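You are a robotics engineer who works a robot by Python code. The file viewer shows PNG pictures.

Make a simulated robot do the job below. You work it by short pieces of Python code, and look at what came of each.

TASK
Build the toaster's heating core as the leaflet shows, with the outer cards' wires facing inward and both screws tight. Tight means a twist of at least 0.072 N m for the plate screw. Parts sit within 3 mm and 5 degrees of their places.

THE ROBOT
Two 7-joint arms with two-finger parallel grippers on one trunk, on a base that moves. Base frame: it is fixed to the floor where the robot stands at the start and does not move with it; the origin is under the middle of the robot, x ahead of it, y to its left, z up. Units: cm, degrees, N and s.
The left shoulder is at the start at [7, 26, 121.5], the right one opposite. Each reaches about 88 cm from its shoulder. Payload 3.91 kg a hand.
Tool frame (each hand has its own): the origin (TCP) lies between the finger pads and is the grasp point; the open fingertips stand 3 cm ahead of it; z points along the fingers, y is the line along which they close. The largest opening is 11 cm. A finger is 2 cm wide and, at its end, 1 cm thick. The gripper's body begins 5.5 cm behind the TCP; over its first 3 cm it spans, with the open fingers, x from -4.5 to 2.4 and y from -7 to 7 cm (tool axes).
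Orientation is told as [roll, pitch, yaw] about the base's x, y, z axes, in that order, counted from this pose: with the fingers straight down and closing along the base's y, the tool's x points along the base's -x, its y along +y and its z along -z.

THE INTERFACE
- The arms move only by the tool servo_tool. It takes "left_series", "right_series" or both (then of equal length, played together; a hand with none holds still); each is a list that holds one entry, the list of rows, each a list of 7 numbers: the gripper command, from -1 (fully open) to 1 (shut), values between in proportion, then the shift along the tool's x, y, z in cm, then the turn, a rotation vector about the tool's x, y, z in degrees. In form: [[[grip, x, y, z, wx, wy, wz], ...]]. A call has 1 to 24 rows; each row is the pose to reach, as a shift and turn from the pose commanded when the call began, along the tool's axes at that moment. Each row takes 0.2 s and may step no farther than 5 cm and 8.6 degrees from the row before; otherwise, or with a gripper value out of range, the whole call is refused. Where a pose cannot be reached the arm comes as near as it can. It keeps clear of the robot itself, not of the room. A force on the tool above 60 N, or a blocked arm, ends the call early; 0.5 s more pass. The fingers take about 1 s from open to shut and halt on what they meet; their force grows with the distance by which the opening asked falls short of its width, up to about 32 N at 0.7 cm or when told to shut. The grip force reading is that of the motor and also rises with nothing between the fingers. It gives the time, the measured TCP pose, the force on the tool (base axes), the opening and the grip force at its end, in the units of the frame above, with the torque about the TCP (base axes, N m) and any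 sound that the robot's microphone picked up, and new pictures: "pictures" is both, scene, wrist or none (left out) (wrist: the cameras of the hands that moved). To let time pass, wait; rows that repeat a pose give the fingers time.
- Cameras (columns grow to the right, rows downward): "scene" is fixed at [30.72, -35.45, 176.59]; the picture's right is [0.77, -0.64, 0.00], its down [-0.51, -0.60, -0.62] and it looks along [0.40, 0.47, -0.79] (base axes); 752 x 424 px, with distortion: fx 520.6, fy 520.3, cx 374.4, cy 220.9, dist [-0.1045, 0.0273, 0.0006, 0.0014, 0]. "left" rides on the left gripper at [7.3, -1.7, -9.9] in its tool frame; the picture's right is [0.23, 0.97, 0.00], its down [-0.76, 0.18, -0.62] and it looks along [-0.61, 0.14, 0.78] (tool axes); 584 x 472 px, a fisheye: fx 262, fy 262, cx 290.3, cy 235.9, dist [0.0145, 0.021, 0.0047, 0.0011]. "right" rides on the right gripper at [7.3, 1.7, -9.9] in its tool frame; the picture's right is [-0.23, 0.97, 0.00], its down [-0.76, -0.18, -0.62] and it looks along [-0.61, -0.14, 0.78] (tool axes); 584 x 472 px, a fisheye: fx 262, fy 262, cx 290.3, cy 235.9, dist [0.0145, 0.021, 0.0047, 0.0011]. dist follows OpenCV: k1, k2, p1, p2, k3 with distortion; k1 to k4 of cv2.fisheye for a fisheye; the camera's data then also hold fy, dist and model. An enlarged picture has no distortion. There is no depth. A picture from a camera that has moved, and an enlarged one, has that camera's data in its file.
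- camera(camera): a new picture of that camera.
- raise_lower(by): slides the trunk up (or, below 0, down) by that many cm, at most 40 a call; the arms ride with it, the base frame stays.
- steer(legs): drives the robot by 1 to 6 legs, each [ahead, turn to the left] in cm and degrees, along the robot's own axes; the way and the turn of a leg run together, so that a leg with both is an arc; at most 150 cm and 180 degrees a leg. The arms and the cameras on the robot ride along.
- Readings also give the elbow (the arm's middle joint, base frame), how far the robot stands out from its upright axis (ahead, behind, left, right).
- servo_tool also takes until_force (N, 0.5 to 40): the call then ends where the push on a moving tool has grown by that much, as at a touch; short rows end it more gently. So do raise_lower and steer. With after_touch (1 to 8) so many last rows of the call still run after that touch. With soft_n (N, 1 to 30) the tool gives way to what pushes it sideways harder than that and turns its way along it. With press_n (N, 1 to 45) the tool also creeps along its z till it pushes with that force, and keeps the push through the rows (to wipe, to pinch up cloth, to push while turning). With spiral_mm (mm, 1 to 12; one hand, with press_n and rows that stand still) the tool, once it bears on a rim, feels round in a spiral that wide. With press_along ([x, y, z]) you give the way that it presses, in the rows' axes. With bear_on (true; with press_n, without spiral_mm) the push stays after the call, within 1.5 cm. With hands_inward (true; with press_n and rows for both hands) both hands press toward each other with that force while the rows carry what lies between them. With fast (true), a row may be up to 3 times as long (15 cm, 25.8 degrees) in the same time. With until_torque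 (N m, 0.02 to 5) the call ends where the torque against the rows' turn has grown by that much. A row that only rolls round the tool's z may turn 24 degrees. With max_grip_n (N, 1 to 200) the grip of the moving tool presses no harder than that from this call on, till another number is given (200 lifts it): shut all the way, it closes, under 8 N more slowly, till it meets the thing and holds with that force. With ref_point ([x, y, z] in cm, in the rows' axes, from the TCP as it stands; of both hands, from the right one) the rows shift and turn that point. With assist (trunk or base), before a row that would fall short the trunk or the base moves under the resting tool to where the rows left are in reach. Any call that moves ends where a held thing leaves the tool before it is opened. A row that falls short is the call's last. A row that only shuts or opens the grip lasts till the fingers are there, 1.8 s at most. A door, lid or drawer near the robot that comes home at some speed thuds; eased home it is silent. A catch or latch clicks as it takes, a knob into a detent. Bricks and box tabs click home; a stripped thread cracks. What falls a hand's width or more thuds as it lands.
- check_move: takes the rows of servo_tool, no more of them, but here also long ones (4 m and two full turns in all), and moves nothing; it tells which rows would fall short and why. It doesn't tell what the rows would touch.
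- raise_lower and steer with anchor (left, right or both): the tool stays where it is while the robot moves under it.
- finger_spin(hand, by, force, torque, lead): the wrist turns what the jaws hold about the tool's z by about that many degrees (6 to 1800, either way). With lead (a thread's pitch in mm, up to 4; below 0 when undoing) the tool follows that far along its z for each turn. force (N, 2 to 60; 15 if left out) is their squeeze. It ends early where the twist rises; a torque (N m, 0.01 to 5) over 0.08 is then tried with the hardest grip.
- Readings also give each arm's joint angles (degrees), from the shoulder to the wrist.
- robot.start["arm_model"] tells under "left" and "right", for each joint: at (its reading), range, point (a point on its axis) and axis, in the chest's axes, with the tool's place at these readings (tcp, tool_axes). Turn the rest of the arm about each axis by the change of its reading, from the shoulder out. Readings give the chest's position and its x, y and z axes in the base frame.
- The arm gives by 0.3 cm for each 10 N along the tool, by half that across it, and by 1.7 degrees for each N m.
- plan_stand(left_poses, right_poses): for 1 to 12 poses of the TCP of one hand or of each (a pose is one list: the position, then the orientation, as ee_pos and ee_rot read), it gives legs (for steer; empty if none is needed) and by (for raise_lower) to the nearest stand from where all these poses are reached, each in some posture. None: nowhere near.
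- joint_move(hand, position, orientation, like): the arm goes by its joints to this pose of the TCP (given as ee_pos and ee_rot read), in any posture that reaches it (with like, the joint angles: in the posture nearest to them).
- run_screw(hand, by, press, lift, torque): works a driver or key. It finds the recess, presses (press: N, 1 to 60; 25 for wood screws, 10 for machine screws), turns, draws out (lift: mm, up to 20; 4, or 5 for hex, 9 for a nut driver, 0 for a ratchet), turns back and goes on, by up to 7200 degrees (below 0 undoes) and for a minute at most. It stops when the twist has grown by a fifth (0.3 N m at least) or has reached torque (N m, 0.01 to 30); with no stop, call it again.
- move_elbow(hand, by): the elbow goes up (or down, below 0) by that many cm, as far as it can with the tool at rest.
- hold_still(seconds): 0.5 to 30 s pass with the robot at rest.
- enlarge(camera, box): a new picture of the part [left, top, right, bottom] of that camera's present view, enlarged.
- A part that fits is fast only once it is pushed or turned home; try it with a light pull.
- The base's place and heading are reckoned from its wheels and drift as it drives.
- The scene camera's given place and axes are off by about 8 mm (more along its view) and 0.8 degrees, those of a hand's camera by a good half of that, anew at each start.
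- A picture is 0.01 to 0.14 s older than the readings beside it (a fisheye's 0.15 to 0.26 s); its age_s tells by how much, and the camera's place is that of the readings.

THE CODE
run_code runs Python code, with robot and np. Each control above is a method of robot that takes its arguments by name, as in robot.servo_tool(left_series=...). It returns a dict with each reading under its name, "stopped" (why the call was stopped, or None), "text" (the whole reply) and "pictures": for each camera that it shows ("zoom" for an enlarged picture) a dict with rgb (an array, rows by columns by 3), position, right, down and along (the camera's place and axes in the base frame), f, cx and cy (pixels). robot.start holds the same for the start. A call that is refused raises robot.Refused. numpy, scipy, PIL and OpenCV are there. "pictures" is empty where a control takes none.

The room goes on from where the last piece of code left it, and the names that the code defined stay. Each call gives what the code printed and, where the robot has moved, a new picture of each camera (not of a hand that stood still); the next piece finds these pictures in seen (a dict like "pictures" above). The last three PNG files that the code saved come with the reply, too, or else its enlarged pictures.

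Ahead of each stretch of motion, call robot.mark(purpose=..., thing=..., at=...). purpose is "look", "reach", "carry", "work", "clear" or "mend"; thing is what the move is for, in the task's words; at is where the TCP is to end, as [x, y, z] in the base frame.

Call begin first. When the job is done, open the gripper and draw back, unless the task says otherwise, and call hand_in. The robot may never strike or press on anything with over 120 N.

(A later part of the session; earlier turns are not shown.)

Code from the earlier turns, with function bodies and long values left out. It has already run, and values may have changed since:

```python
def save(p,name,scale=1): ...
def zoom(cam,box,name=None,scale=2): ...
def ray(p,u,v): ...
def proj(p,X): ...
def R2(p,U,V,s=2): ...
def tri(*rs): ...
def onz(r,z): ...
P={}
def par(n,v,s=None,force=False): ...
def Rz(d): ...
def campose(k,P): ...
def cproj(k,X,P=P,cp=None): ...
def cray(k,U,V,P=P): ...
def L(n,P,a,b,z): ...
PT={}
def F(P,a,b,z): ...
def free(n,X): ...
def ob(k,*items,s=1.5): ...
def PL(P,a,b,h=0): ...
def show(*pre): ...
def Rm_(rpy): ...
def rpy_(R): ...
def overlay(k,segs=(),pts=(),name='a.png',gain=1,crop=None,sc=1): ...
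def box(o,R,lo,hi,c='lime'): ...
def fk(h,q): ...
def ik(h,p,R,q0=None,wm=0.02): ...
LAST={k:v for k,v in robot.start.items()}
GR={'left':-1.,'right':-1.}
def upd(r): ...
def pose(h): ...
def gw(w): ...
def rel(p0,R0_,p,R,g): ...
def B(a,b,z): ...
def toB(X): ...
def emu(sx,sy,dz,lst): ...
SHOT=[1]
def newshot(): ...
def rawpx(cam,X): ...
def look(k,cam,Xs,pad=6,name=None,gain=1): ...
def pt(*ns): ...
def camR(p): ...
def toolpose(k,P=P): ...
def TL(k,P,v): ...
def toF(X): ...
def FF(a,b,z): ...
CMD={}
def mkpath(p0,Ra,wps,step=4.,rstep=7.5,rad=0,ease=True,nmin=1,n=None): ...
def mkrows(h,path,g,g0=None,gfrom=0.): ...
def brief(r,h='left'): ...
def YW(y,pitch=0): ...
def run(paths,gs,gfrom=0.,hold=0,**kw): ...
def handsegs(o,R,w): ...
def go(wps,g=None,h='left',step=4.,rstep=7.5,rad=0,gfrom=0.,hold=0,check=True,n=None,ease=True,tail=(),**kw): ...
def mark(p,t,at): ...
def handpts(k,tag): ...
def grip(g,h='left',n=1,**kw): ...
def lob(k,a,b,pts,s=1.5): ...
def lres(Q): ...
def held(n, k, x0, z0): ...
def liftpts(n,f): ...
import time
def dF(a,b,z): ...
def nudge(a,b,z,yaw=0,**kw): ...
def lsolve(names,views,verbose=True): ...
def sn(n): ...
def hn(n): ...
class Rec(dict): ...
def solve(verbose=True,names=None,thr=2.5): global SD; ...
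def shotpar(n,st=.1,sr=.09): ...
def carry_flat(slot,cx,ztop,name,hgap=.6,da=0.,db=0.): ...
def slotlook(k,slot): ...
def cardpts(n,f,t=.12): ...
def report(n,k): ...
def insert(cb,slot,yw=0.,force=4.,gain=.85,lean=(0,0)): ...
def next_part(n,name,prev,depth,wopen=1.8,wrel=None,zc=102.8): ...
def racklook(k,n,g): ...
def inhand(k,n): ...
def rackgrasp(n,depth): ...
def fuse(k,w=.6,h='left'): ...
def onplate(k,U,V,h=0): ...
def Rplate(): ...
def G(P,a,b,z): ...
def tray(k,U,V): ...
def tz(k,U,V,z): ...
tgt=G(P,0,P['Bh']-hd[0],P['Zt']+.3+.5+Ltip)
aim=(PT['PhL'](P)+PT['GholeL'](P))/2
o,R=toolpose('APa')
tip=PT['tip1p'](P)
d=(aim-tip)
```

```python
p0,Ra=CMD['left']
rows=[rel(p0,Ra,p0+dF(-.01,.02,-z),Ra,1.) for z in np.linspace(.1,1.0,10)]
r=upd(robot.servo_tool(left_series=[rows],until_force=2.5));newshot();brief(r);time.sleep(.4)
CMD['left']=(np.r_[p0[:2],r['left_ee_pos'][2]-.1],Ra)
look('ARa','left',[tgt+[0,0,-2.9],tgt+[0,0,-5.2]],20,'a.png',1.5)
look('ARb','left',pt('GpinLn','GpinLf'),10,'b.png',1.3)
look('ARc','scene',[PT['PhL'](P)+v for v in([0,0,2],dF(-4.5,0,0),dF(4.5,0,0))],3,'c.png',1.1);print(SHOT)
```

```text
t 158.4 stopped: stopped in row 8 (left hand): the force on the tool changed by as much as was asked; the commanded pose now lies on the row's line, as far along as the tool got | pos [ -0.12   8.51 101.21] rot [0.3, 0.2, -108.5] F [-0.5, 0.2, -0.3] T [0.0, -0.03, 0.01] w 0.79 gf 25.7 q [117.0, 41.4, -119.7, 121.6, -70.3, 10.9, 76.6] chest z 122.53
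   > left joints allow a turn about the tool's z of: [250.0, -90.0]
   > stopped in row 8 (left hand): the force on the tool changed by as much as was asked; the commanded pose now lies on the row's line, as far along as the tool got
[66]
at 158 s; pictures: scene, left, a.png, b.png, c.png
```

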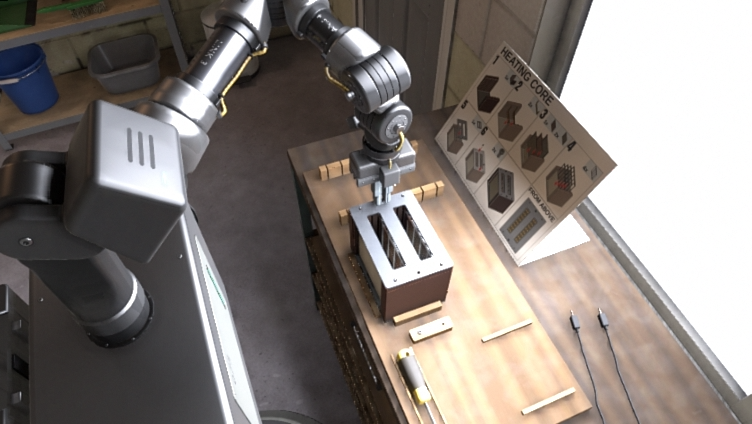

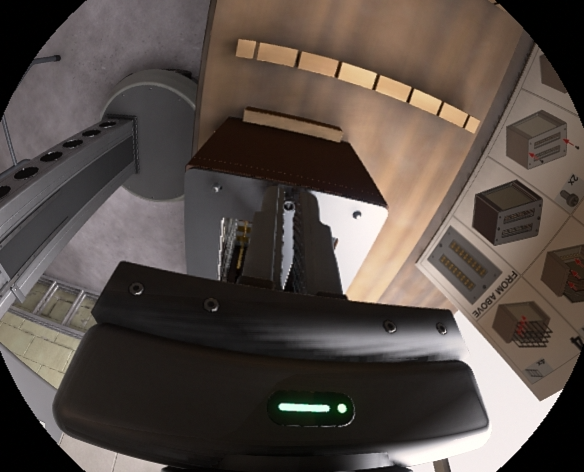

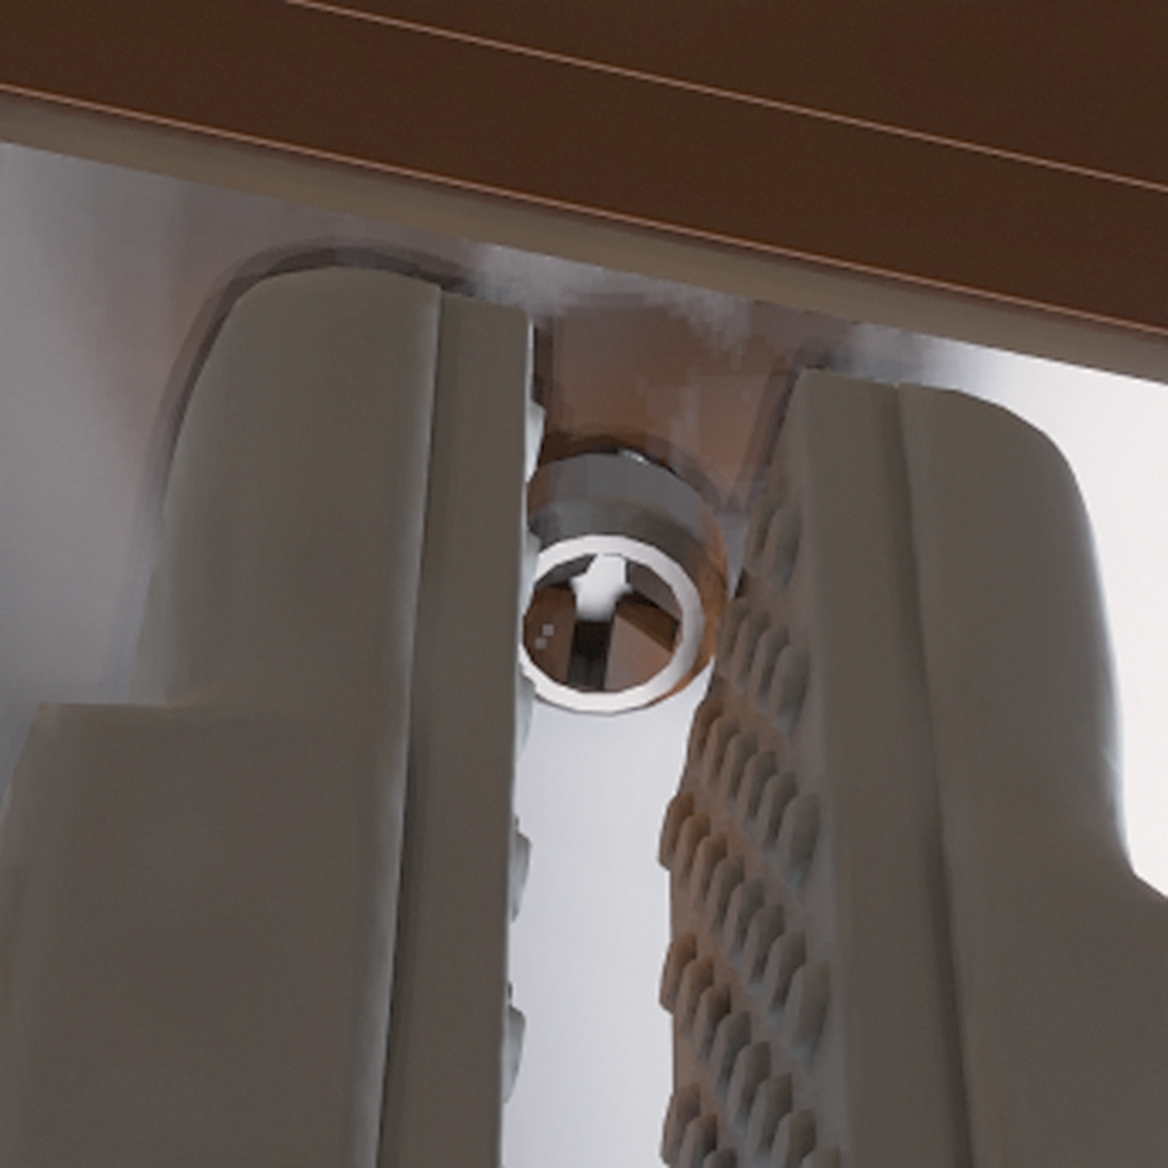

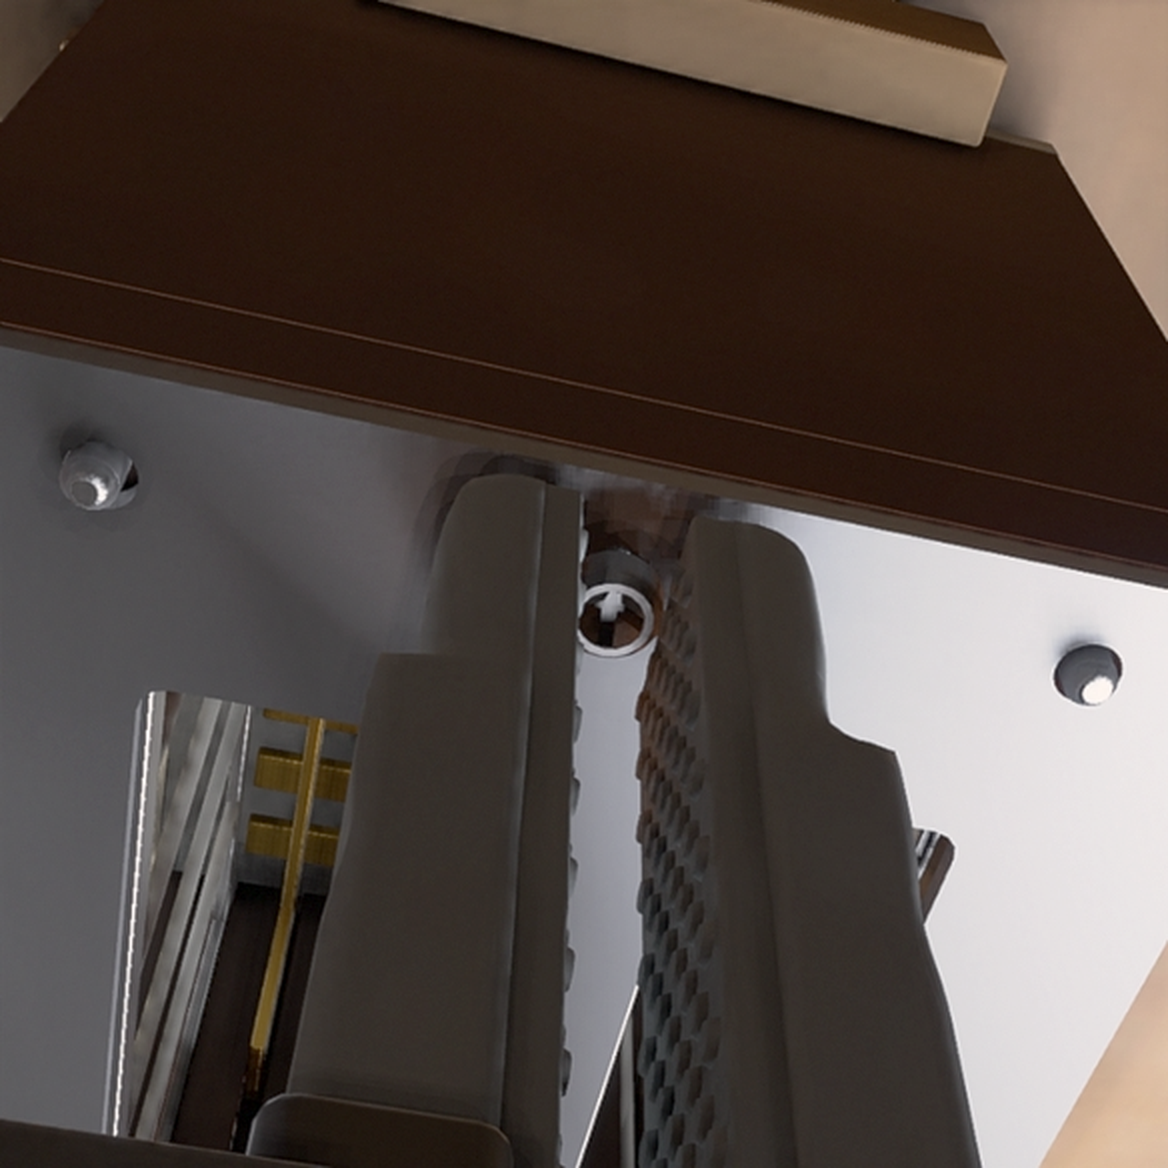

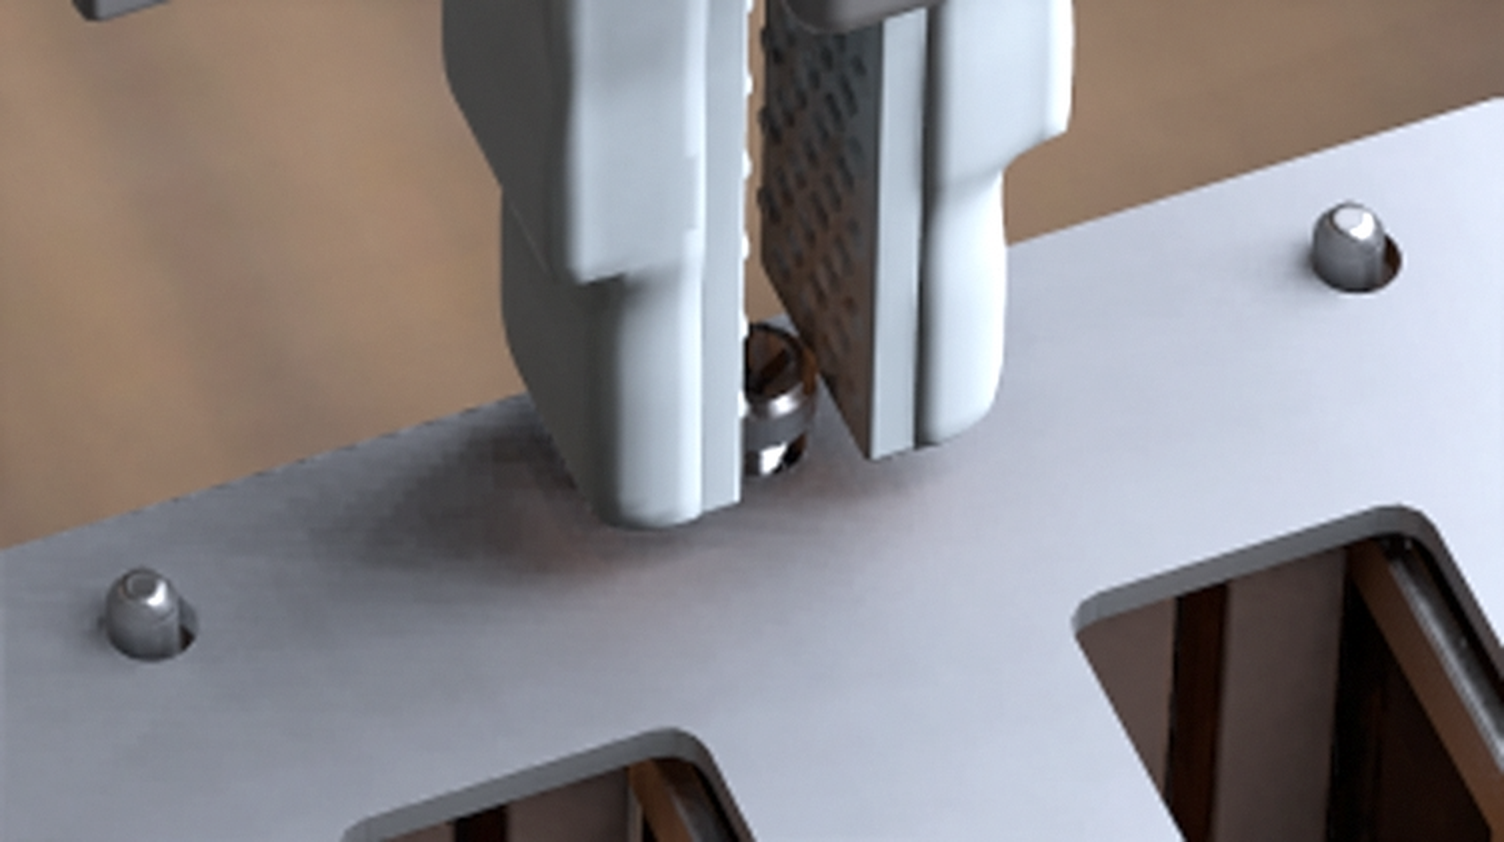

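```python
import inspect
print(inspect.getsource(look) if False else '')
print(CMD['left'], GR)
print(pose('left'))
print({k:v for k,v in LAST.items() if k not in ('pictures','text')})
print(LAST.get('text'))
for n in ['PhL','PhR','GholeL','GholeR','scrN','blk']:
    try:
        print(n, pt([n]), toF(np.array(pt([n])).reshape(3)))
    except Exception as e:
        print(n, e)
r=robot.camera(camera='left')
from PIL import Image
Image.fromarray(r['pictures']['left']['rgb']).resize((1168,944),Image.LANCZOS).save('l.png')
r=robot.camera(camera='scene')
Image.fromarray(r['pictures']['scene']['rgb']).resize((1504,848),Image.LANCZOS).save('s.png')
```

```text
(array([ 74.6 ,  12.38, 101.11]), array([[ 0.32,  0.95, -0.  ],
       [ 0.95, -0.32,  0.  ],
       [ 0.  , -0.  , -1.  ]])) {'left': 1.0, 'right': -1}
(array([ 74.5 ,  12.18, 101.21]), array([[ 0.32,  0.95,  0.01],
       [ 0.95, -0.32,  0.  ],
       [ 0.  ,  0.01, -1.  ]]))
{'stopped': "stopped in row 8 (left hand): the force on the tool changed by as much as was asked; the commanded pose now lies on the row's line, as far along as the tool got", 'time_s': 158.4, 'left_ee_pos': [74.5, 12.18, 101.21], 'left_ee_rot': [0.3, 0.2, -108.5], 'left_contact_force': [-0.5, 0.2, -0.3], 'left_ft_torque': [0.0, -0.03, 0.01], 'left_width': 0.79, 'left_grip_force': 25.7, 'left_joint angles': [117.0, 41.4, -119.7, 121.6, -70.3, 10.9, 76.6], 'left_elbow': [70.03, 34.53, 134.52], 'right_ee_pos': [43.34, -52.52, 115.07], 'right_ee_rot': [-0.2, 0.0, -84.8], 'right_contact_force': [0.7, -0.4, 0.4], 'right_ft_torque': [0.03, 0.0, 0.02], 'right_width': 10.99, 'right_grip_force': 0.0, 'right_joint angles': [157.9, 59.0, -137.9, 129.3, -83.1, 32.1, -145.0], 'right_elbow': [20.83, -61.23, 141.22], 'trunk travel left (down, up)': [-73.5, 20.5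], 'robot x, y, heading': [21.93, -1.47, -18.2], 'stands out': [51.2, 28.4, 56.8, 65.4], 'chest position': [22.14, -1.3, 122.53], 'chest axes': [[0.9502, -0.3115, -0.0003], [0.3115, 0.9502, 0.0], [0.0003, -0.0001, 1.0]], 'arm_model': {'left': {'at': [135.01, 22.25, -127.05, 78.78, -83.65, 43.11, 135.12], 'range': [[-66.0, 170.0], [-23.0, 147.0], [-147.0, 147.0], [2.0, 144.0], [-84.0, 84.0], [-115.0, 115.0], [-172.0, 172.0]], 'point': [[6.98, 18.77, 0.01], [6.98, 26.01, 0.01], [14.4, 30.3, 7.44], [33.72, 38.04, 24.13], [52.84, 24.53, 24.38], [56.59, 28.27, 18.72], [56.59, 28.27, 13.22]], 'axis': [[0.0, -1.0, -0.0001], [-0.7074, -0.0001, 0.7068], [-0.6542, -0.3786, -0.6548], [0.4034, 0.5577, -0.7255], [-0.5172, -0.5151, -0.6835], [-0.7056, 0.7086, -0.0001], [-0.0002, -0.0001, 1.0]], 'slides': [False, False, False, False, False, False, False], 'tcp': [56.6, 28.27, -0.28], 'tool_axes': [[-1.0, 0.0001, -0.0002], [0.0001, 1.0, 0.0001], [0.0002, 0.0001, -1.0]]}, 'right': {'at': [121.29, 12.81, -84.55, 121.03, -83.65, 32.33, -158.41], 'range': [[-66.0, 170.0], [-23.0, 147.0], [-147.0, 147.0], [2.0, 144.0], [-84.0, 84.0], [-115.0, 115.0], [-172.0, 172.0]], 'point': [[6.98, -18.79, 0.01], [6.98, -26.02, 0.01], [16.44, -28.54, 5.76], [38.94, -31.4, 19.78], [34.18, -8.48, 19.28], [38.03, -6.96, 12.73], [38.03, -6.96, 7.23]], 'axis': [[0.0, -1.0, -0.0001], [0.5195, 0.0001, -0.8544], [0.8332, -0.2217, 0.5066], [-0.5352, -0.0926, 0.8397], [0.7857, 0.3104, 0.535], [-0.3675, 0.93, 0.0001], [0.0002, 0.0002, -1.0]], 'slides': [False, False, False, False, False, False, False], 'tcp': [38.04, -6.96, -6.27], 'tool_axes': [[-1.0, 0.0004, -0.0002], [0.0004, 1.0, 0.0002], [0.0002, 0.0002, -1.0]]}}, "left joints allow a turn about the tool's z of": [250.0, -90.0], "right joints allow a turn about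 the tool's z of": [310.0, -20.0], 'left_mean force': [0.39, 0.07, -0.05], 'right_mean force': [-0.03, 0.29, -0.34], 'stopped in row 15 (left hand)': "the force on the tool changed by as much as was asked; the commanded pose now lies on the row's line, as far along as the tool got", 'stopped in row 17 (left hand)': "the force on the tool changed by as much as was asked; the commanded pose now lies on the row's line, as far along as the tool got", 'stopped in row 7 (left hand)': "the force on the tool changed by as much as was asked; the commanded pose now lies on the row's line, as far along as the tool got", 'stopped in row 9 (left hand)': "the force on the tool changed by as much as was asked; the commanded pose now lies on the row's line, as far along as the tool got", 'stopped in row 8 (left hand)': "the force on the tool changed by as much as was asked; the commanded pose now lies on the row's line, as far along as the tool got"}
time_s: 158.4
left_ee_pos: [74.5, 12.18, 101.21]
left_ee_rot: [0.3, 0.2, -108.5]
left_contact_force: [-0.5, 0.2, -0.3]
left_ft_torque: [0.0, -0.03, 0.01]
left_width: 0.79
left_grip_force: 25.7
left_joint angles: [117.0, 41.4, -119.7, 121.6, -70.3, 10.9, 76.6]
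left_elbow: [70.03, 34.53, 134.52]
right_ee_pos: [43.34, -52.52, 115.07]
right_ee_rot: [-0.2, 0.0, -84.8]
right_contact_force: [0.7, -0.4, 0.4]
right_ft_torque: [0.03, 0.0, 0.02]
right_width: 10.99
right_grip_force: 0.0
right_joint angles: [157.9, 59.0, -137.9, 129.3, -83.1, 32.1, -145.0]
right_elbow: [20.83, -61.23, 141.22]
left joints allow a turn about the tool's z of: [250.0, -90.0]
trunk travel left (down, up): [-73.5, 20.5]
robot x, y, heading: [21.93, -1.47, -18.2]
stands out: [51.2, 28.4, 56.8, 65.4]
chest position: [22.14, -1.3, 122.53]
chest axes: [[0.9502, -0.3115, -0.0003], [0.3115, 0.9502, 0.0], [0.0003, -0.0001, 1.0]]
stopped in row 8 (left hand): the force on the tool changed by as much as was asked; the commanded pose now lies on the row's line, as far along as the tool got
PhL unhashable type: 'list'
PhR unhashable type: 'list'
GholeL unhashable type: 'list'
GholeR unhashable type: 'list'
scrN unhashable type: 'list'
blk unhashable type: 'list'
at 158 s; pictures: l.png, s.png
```

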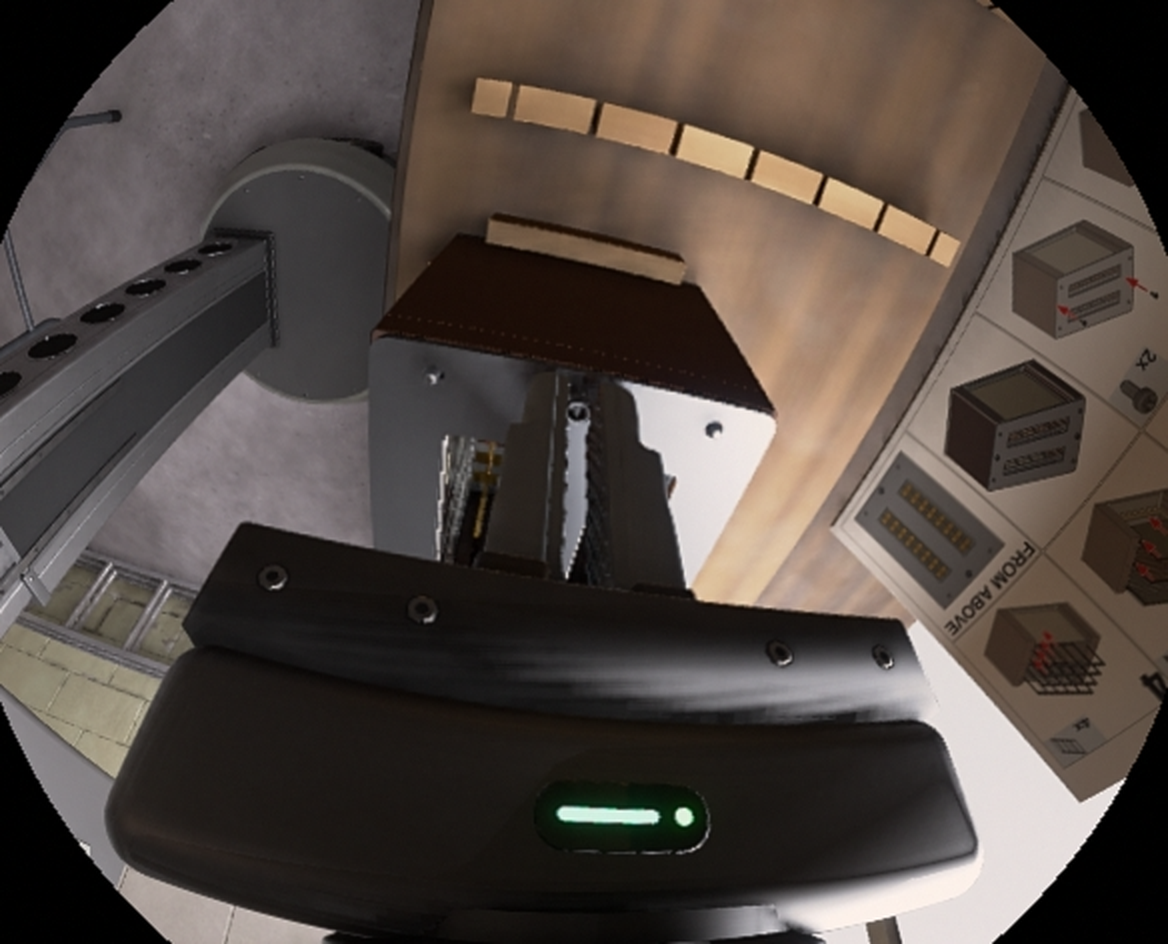

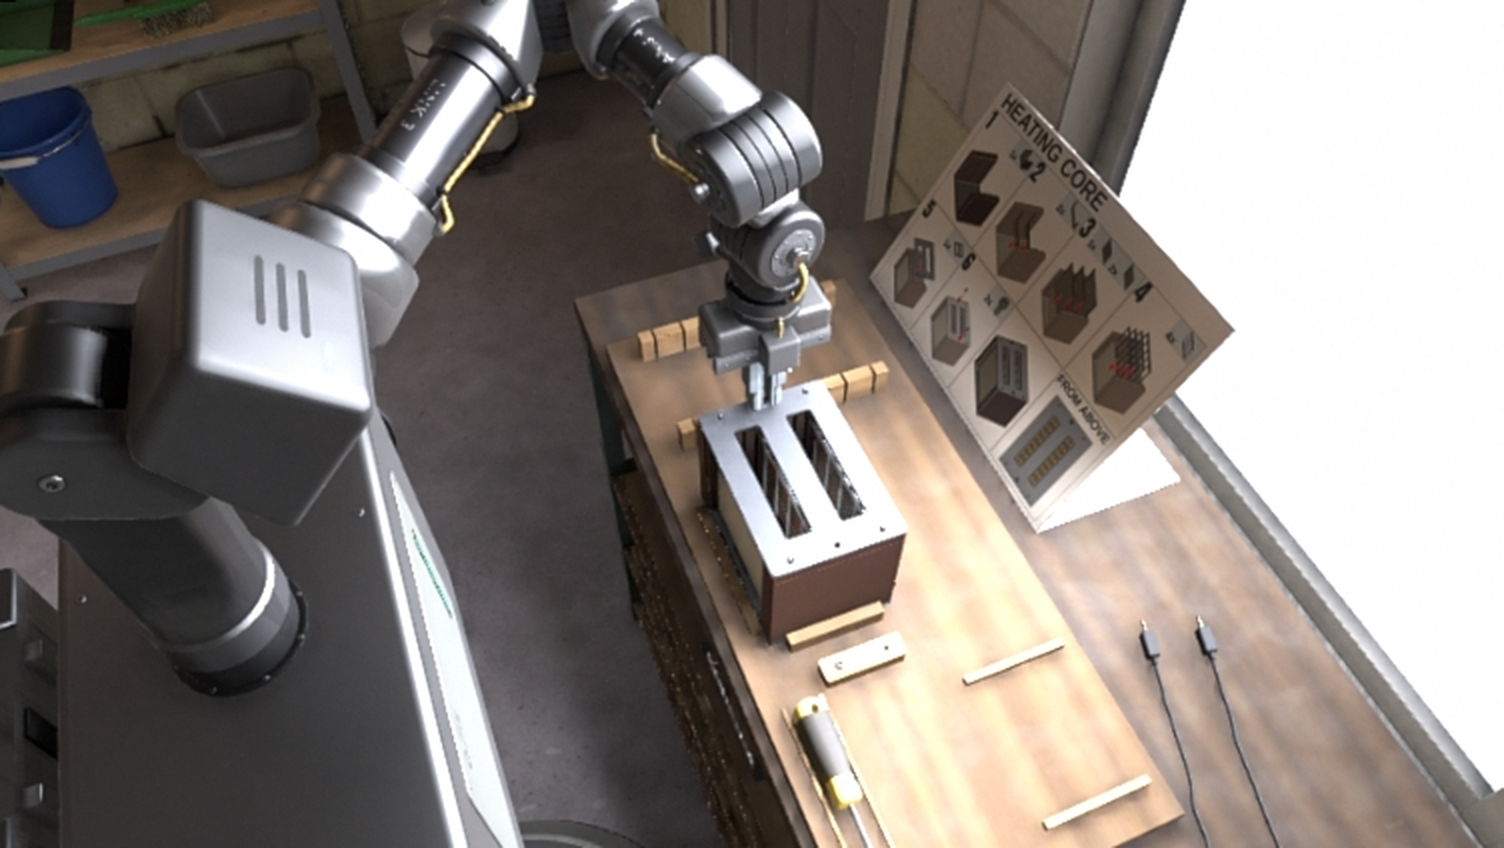

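```python
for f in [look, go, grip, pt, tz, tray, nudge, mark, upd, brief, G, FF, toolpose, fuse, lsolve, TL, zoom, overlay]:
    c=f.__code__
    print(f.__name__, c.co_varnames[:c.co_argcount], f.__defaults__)
for n in ['PhL','PhR','GholeL','GholeR','scrN','blk']:
    try:
        X=np.array(pt(n)).reshape(-1)
        print(n, X, toF(X[:3]))
    except Exception as e:
        print(n, e)
print(SHOT)
r=robot.enlarge(camera='left',box=[249,166,329,231])
print(r['pictures']['zoom']['rgb'].shape)
im=r['pictures']['zoom']['rgb'].astype(float)
im=255*(im/255)**0.6
Image.fromarray(im.astype(np.uint8)).resize((im.shape[1]*2,im.shape[0]*2),Image.LANCZOS).save('z0.png')
Z0=r['pictures']['zoom']
```

```text
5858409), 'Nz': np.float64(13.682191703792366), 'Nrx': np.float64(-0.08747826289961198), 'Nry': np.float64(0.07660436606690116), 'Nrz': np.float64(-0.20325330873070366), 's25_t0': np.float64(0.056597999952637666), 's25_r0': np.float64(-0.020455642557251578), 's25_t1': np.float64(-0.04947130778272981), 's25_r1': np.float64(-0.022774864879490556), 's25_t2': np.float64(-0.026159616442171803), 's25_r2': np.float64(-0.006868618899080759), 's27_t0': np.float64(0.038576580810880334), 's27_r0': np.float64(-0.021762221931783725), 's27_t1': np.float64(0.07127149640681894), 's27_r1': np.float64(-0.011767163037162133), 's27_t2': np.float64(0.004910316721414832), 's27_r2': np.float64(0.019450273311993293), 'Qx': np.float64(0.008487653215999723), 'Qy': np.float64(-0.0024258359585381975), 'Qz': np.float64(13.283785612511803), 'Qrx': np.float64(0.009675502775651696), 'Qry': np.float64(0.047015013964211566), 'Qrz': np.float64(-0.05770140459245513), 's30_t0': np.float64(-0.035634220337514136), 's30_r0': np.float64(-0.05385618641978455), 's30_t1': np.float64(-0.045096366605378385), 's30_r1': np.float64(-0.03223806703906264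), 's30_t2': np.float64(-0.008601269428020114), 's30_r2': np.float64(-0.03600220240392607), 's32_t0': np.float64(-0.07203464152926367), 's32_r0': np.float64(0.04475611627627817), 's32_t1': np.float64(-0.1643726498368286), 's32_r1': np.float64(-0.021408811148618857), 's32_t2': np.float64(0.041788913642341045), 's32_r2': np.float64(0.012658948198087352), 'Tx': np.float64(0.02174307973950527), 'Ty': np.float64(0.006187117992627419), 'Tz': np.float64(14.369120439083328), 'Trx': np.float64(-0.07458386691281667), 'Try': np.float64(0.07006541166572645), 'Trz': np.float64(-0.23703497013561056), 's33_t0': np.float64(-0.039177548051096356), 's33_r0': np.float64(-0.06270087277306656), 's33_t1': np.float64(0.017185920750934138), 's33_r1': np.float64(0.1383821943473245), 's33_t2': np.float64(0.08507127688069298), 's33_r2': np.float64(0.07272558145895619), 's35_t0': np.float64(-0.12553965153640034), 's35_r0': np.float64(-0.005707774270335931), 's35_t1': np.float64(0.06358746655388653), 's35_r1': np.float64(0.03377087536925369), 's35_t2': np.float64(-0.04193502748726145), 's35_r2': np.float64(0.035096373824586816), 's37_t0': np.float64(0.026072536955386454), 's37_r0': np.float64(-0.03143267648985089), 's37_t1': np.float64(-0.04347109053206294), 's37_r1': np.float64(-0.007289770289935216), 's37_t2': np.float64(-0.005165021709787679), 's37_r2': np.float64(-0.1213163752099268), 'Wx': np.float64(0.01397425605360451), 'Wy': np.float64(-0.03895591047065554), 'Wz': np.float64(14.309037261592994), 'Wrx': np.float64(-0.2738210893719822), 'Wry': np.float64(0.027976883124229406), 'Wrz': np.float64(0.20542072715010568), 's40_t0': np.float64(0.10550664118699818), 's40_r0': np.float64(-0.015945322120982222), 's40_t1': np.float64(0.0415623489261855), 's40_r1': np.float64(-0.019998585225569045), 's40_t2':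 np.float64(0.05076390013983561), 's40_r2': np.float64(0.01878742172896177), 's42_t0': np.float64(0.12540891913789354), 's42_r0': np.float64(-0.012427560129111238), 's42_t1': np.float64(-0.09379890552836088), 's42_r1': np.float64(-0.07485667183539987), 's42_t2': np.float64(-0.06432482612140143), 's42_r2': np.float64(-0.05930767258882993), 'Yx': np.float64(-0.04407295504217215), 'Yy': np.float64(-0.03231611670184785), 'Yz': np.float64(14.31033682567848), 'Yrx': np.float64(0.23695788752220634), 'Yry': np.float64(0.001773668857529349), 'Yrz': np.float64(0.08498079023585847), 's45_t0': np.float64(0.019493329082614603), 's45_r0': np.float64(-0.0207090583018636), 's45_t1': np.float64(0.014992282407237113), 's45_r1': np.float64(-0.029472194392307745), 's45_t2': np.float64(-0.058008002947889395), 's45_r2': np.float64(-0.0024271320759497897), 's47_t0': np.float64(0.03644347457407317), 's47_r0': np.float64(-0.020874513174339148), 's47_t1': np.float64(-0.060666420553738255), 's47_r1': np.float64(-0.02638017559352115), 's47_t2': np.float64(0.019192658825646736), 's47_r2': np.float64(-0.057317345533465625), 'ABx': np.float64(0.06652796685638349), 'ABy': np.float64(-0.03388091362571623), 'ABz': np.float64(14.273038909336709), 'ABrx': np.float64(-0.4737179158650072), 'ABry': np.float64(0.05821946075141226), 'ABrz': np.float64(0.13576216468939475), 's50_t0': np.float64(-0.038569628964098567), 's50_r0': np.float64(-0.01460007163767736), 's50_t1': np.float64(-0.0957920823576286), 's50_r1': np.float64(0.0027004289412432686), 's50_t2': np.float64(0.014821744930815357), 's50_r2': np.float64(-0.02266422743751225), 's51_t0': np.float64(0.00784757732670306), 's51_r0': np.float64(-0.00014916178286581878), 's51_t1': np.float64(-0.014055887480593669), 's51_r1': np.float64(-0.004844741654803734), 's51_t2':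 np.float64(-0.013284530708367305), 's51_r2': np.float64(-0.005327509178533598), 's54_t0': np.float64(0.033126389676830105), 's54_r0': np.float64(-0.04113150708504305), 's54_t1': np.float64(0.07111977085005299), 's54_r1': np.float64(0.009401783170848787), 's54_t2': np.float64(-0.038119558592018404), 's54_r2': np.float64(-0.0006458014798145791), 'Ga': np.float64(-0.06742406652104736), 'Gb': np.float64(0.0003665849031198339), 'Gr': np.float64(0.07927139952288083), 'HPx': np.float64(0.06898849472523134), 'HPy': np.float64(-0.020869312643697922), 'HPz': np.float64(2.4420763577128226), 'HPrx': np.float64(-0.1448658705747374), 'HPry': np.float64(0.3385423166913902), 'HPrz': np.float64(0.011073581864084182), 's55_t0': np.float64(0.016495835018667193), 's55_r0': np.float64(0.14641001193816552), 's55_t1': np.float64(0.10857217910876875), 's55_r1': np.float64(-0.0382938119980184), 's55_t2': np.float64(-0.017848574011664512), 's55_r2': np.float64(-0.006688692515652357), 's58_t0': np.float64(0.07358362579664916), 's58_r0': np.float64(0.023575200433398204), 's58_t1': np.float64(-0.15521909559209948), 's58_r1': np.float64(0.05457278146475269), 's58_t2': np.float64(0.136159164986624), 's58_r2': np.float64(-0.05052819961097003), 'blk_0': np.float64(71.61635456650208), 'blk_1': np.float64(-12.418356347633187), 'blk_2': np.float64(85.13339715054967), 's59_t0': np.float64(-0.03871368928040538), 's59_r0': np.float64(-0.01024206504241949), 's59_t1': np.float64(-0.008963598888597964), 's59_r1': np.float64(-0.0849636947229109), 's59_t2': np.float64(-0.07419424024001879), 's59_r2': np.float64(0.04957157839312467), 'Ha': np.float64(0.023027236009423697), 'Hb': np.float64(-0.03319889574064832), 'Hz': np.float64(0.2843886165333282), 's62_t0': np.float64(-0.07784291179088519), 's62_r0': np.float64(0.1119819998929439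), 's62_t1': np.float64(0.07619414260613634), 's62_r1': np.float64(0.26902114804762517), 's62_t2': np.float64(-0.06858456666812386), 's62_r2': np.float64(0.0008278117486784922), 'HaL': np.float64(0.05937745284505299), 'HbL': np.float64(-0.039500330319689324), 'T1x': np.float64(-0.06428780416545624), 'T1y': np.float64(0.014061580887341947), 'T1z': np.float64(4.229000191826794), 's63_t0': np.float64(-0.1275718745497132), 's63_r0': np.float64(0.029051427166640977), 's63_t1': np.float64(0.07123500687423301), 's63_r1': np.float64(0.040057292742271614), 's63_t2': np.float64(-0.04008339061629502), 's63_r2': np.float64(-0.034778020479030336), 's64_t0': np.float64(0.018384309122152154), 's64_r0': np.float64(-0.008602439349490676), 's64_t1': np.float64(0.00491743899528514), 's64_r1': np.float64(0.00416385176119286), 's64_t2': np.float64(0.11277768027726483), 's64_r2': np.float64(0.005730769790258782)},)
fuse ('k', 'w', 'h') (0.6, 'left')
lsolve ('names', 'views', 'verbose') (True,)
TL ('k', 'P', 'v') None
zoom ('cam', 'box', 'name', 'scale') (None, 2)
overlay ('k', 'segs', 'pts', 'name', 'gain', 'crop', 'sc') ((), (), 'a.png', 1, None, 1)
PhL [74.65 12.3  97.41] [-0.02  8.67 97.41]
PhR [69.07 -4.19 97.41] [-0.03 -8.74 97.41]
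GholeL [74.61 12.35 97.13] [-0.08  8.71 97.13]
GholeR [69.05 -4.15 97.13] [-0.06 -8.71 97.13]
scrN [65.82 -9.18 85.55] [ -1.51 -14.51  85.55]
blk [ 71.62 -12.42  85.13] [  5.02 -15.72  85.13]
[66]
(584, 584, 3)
at 158 s; pictures: z0.png
```

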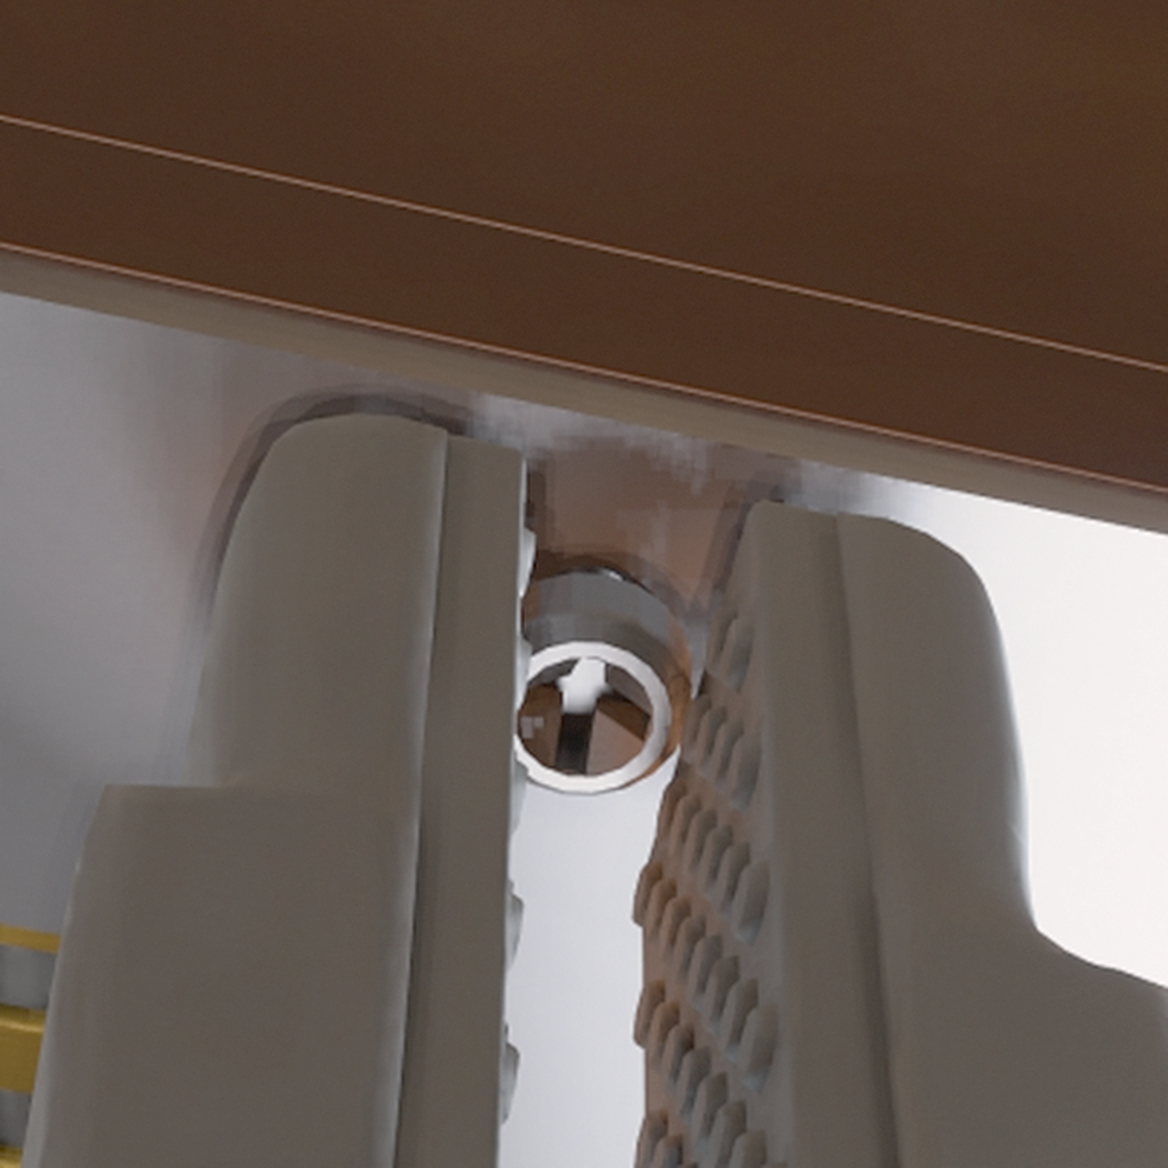

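```python
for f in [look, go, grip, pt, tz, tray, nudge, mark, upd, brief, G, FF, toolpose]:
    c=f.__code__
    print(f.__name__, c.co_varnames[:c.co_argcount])
robot.mark(purpose='work',thing='left plate screw',at=[74.6,12.3,100.8])
r=robot.finger_spin(hand='left',by=540,force=15,lead=0.8)
print(r['text'])
upd(r); newshot()
import time
time.sleep(.4)
def zl(name,box=[249,166,329,231],gam=0.6):
    r=robot.enlarge(camera='left',box=box)
    im=r['pictures']['zoom']['rgb'].astype(float)
    im=255*(im/255)**gam
    Image.fromarray(im.astype(np.uint8)).resize((im.shape[1]*2,im.shape[0]*2),Image.LANCZOS).save(name)
    return r['pictures']['zoom']
Z1=zl('z1.png')
```

```text
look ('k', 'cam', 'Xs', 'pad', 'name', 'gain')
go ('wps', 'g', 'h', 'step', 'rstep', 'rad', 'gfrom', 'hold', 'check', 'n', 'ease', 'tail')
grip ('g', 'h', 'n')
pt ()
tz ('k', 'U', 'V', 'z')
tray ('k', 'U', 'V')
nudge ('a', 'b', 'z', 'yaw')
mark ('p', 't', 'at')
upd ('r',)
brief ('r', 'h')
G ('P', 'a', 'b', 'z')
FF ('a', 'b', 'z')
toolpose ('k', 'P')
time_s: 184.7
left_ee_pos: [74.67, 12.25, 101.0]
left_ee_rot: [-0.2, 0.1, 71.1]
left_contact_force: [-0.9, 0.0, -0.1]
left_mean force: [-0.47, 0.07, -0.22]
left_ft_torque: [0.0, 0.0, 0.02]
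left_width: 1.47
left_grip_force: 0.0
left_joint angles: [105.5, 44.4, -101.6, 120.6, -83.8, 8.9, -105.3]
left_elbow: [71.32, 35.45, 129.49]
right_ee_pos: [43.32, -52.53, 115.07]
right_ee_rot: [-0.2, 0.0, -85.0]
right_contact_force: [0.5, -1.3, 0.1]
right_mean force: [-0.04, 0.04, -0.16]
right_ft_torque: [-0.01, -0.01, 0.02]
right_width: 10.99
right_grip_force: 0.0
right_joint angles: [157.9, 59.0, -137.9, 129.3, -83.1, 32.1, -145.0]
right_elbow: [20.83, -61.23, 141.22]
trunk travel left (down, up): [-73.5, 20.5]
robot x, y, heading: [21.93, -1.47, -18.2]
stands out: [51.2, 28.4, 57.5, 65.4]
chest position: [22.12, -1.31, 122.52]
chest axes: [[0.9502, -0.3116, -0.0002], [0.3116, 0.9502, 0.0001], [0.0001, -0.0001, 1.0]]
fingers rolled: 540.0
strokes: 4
at 185 s; pictures: scene, left, z1.png
```

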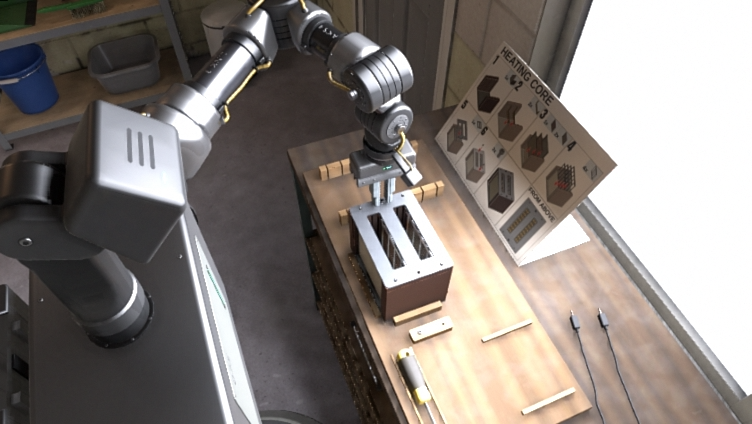

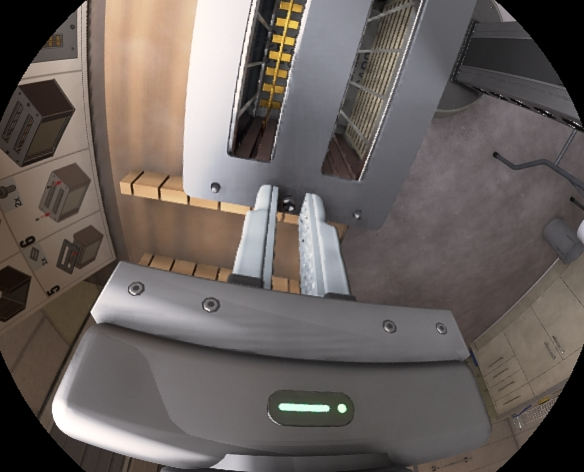

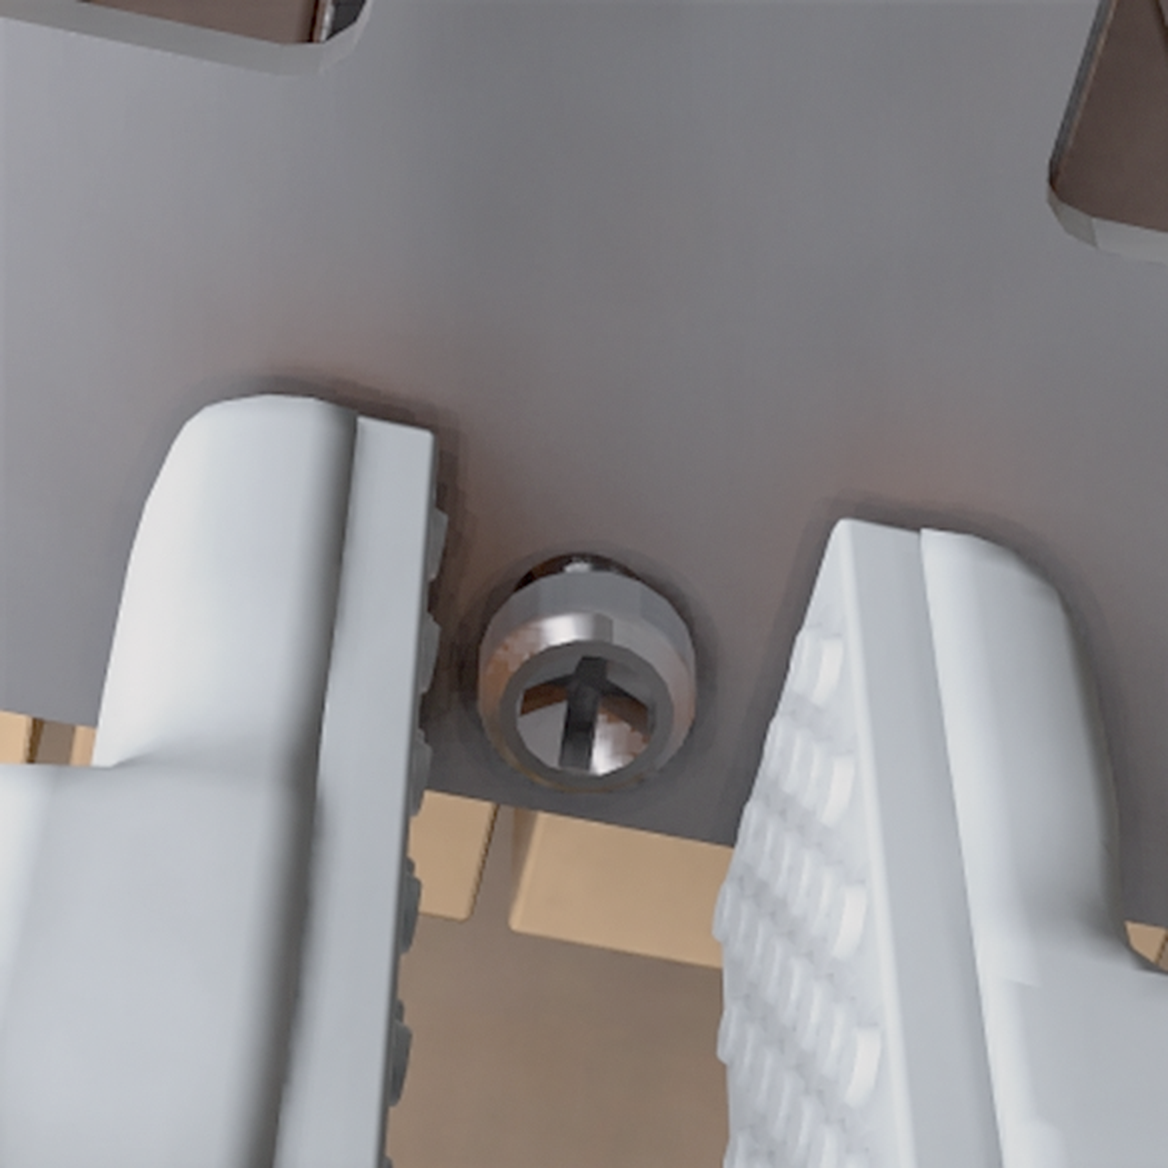

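```python
print(CMD['left'],pose('left'))
H=FF(-0.05,8.7,97.7)
look('AS1','left',[H+np.array(d) for d in [(0.5,0.5,0.4),(-0.5,-0.5,-0.4),(0.5,-0.5,0.4),(-0.5,0.5,-0.4)]],3,'a.png',1.5)
look('AS2','left',[FF(4.5,8.72,97.6),FF(3,6,97.4)],8,'b.png',1.5)
look('AS3','left',[FF(-4.5,8.72,97.6),FF(-3,6,97.4)],8,'c.png',1.5)
```

```text
(array([ 74.6 ,  12.38, 101.11]), array([[ 0.32,  0.95, -0.  ],
       [ 0.95, -0.32,  0.  ],
       [ 0.  , -0.  , -1.  ]])) (array([ 74.67,  12.25, 101.  ]), array([[-0.32, -0.95,  0.  ],
       [-0.95,  0.32, -0.  ],
       [ 0.  , -0.  , -1.  ]]))
at 185 s; pictures: a.png, b.png, c.png
```

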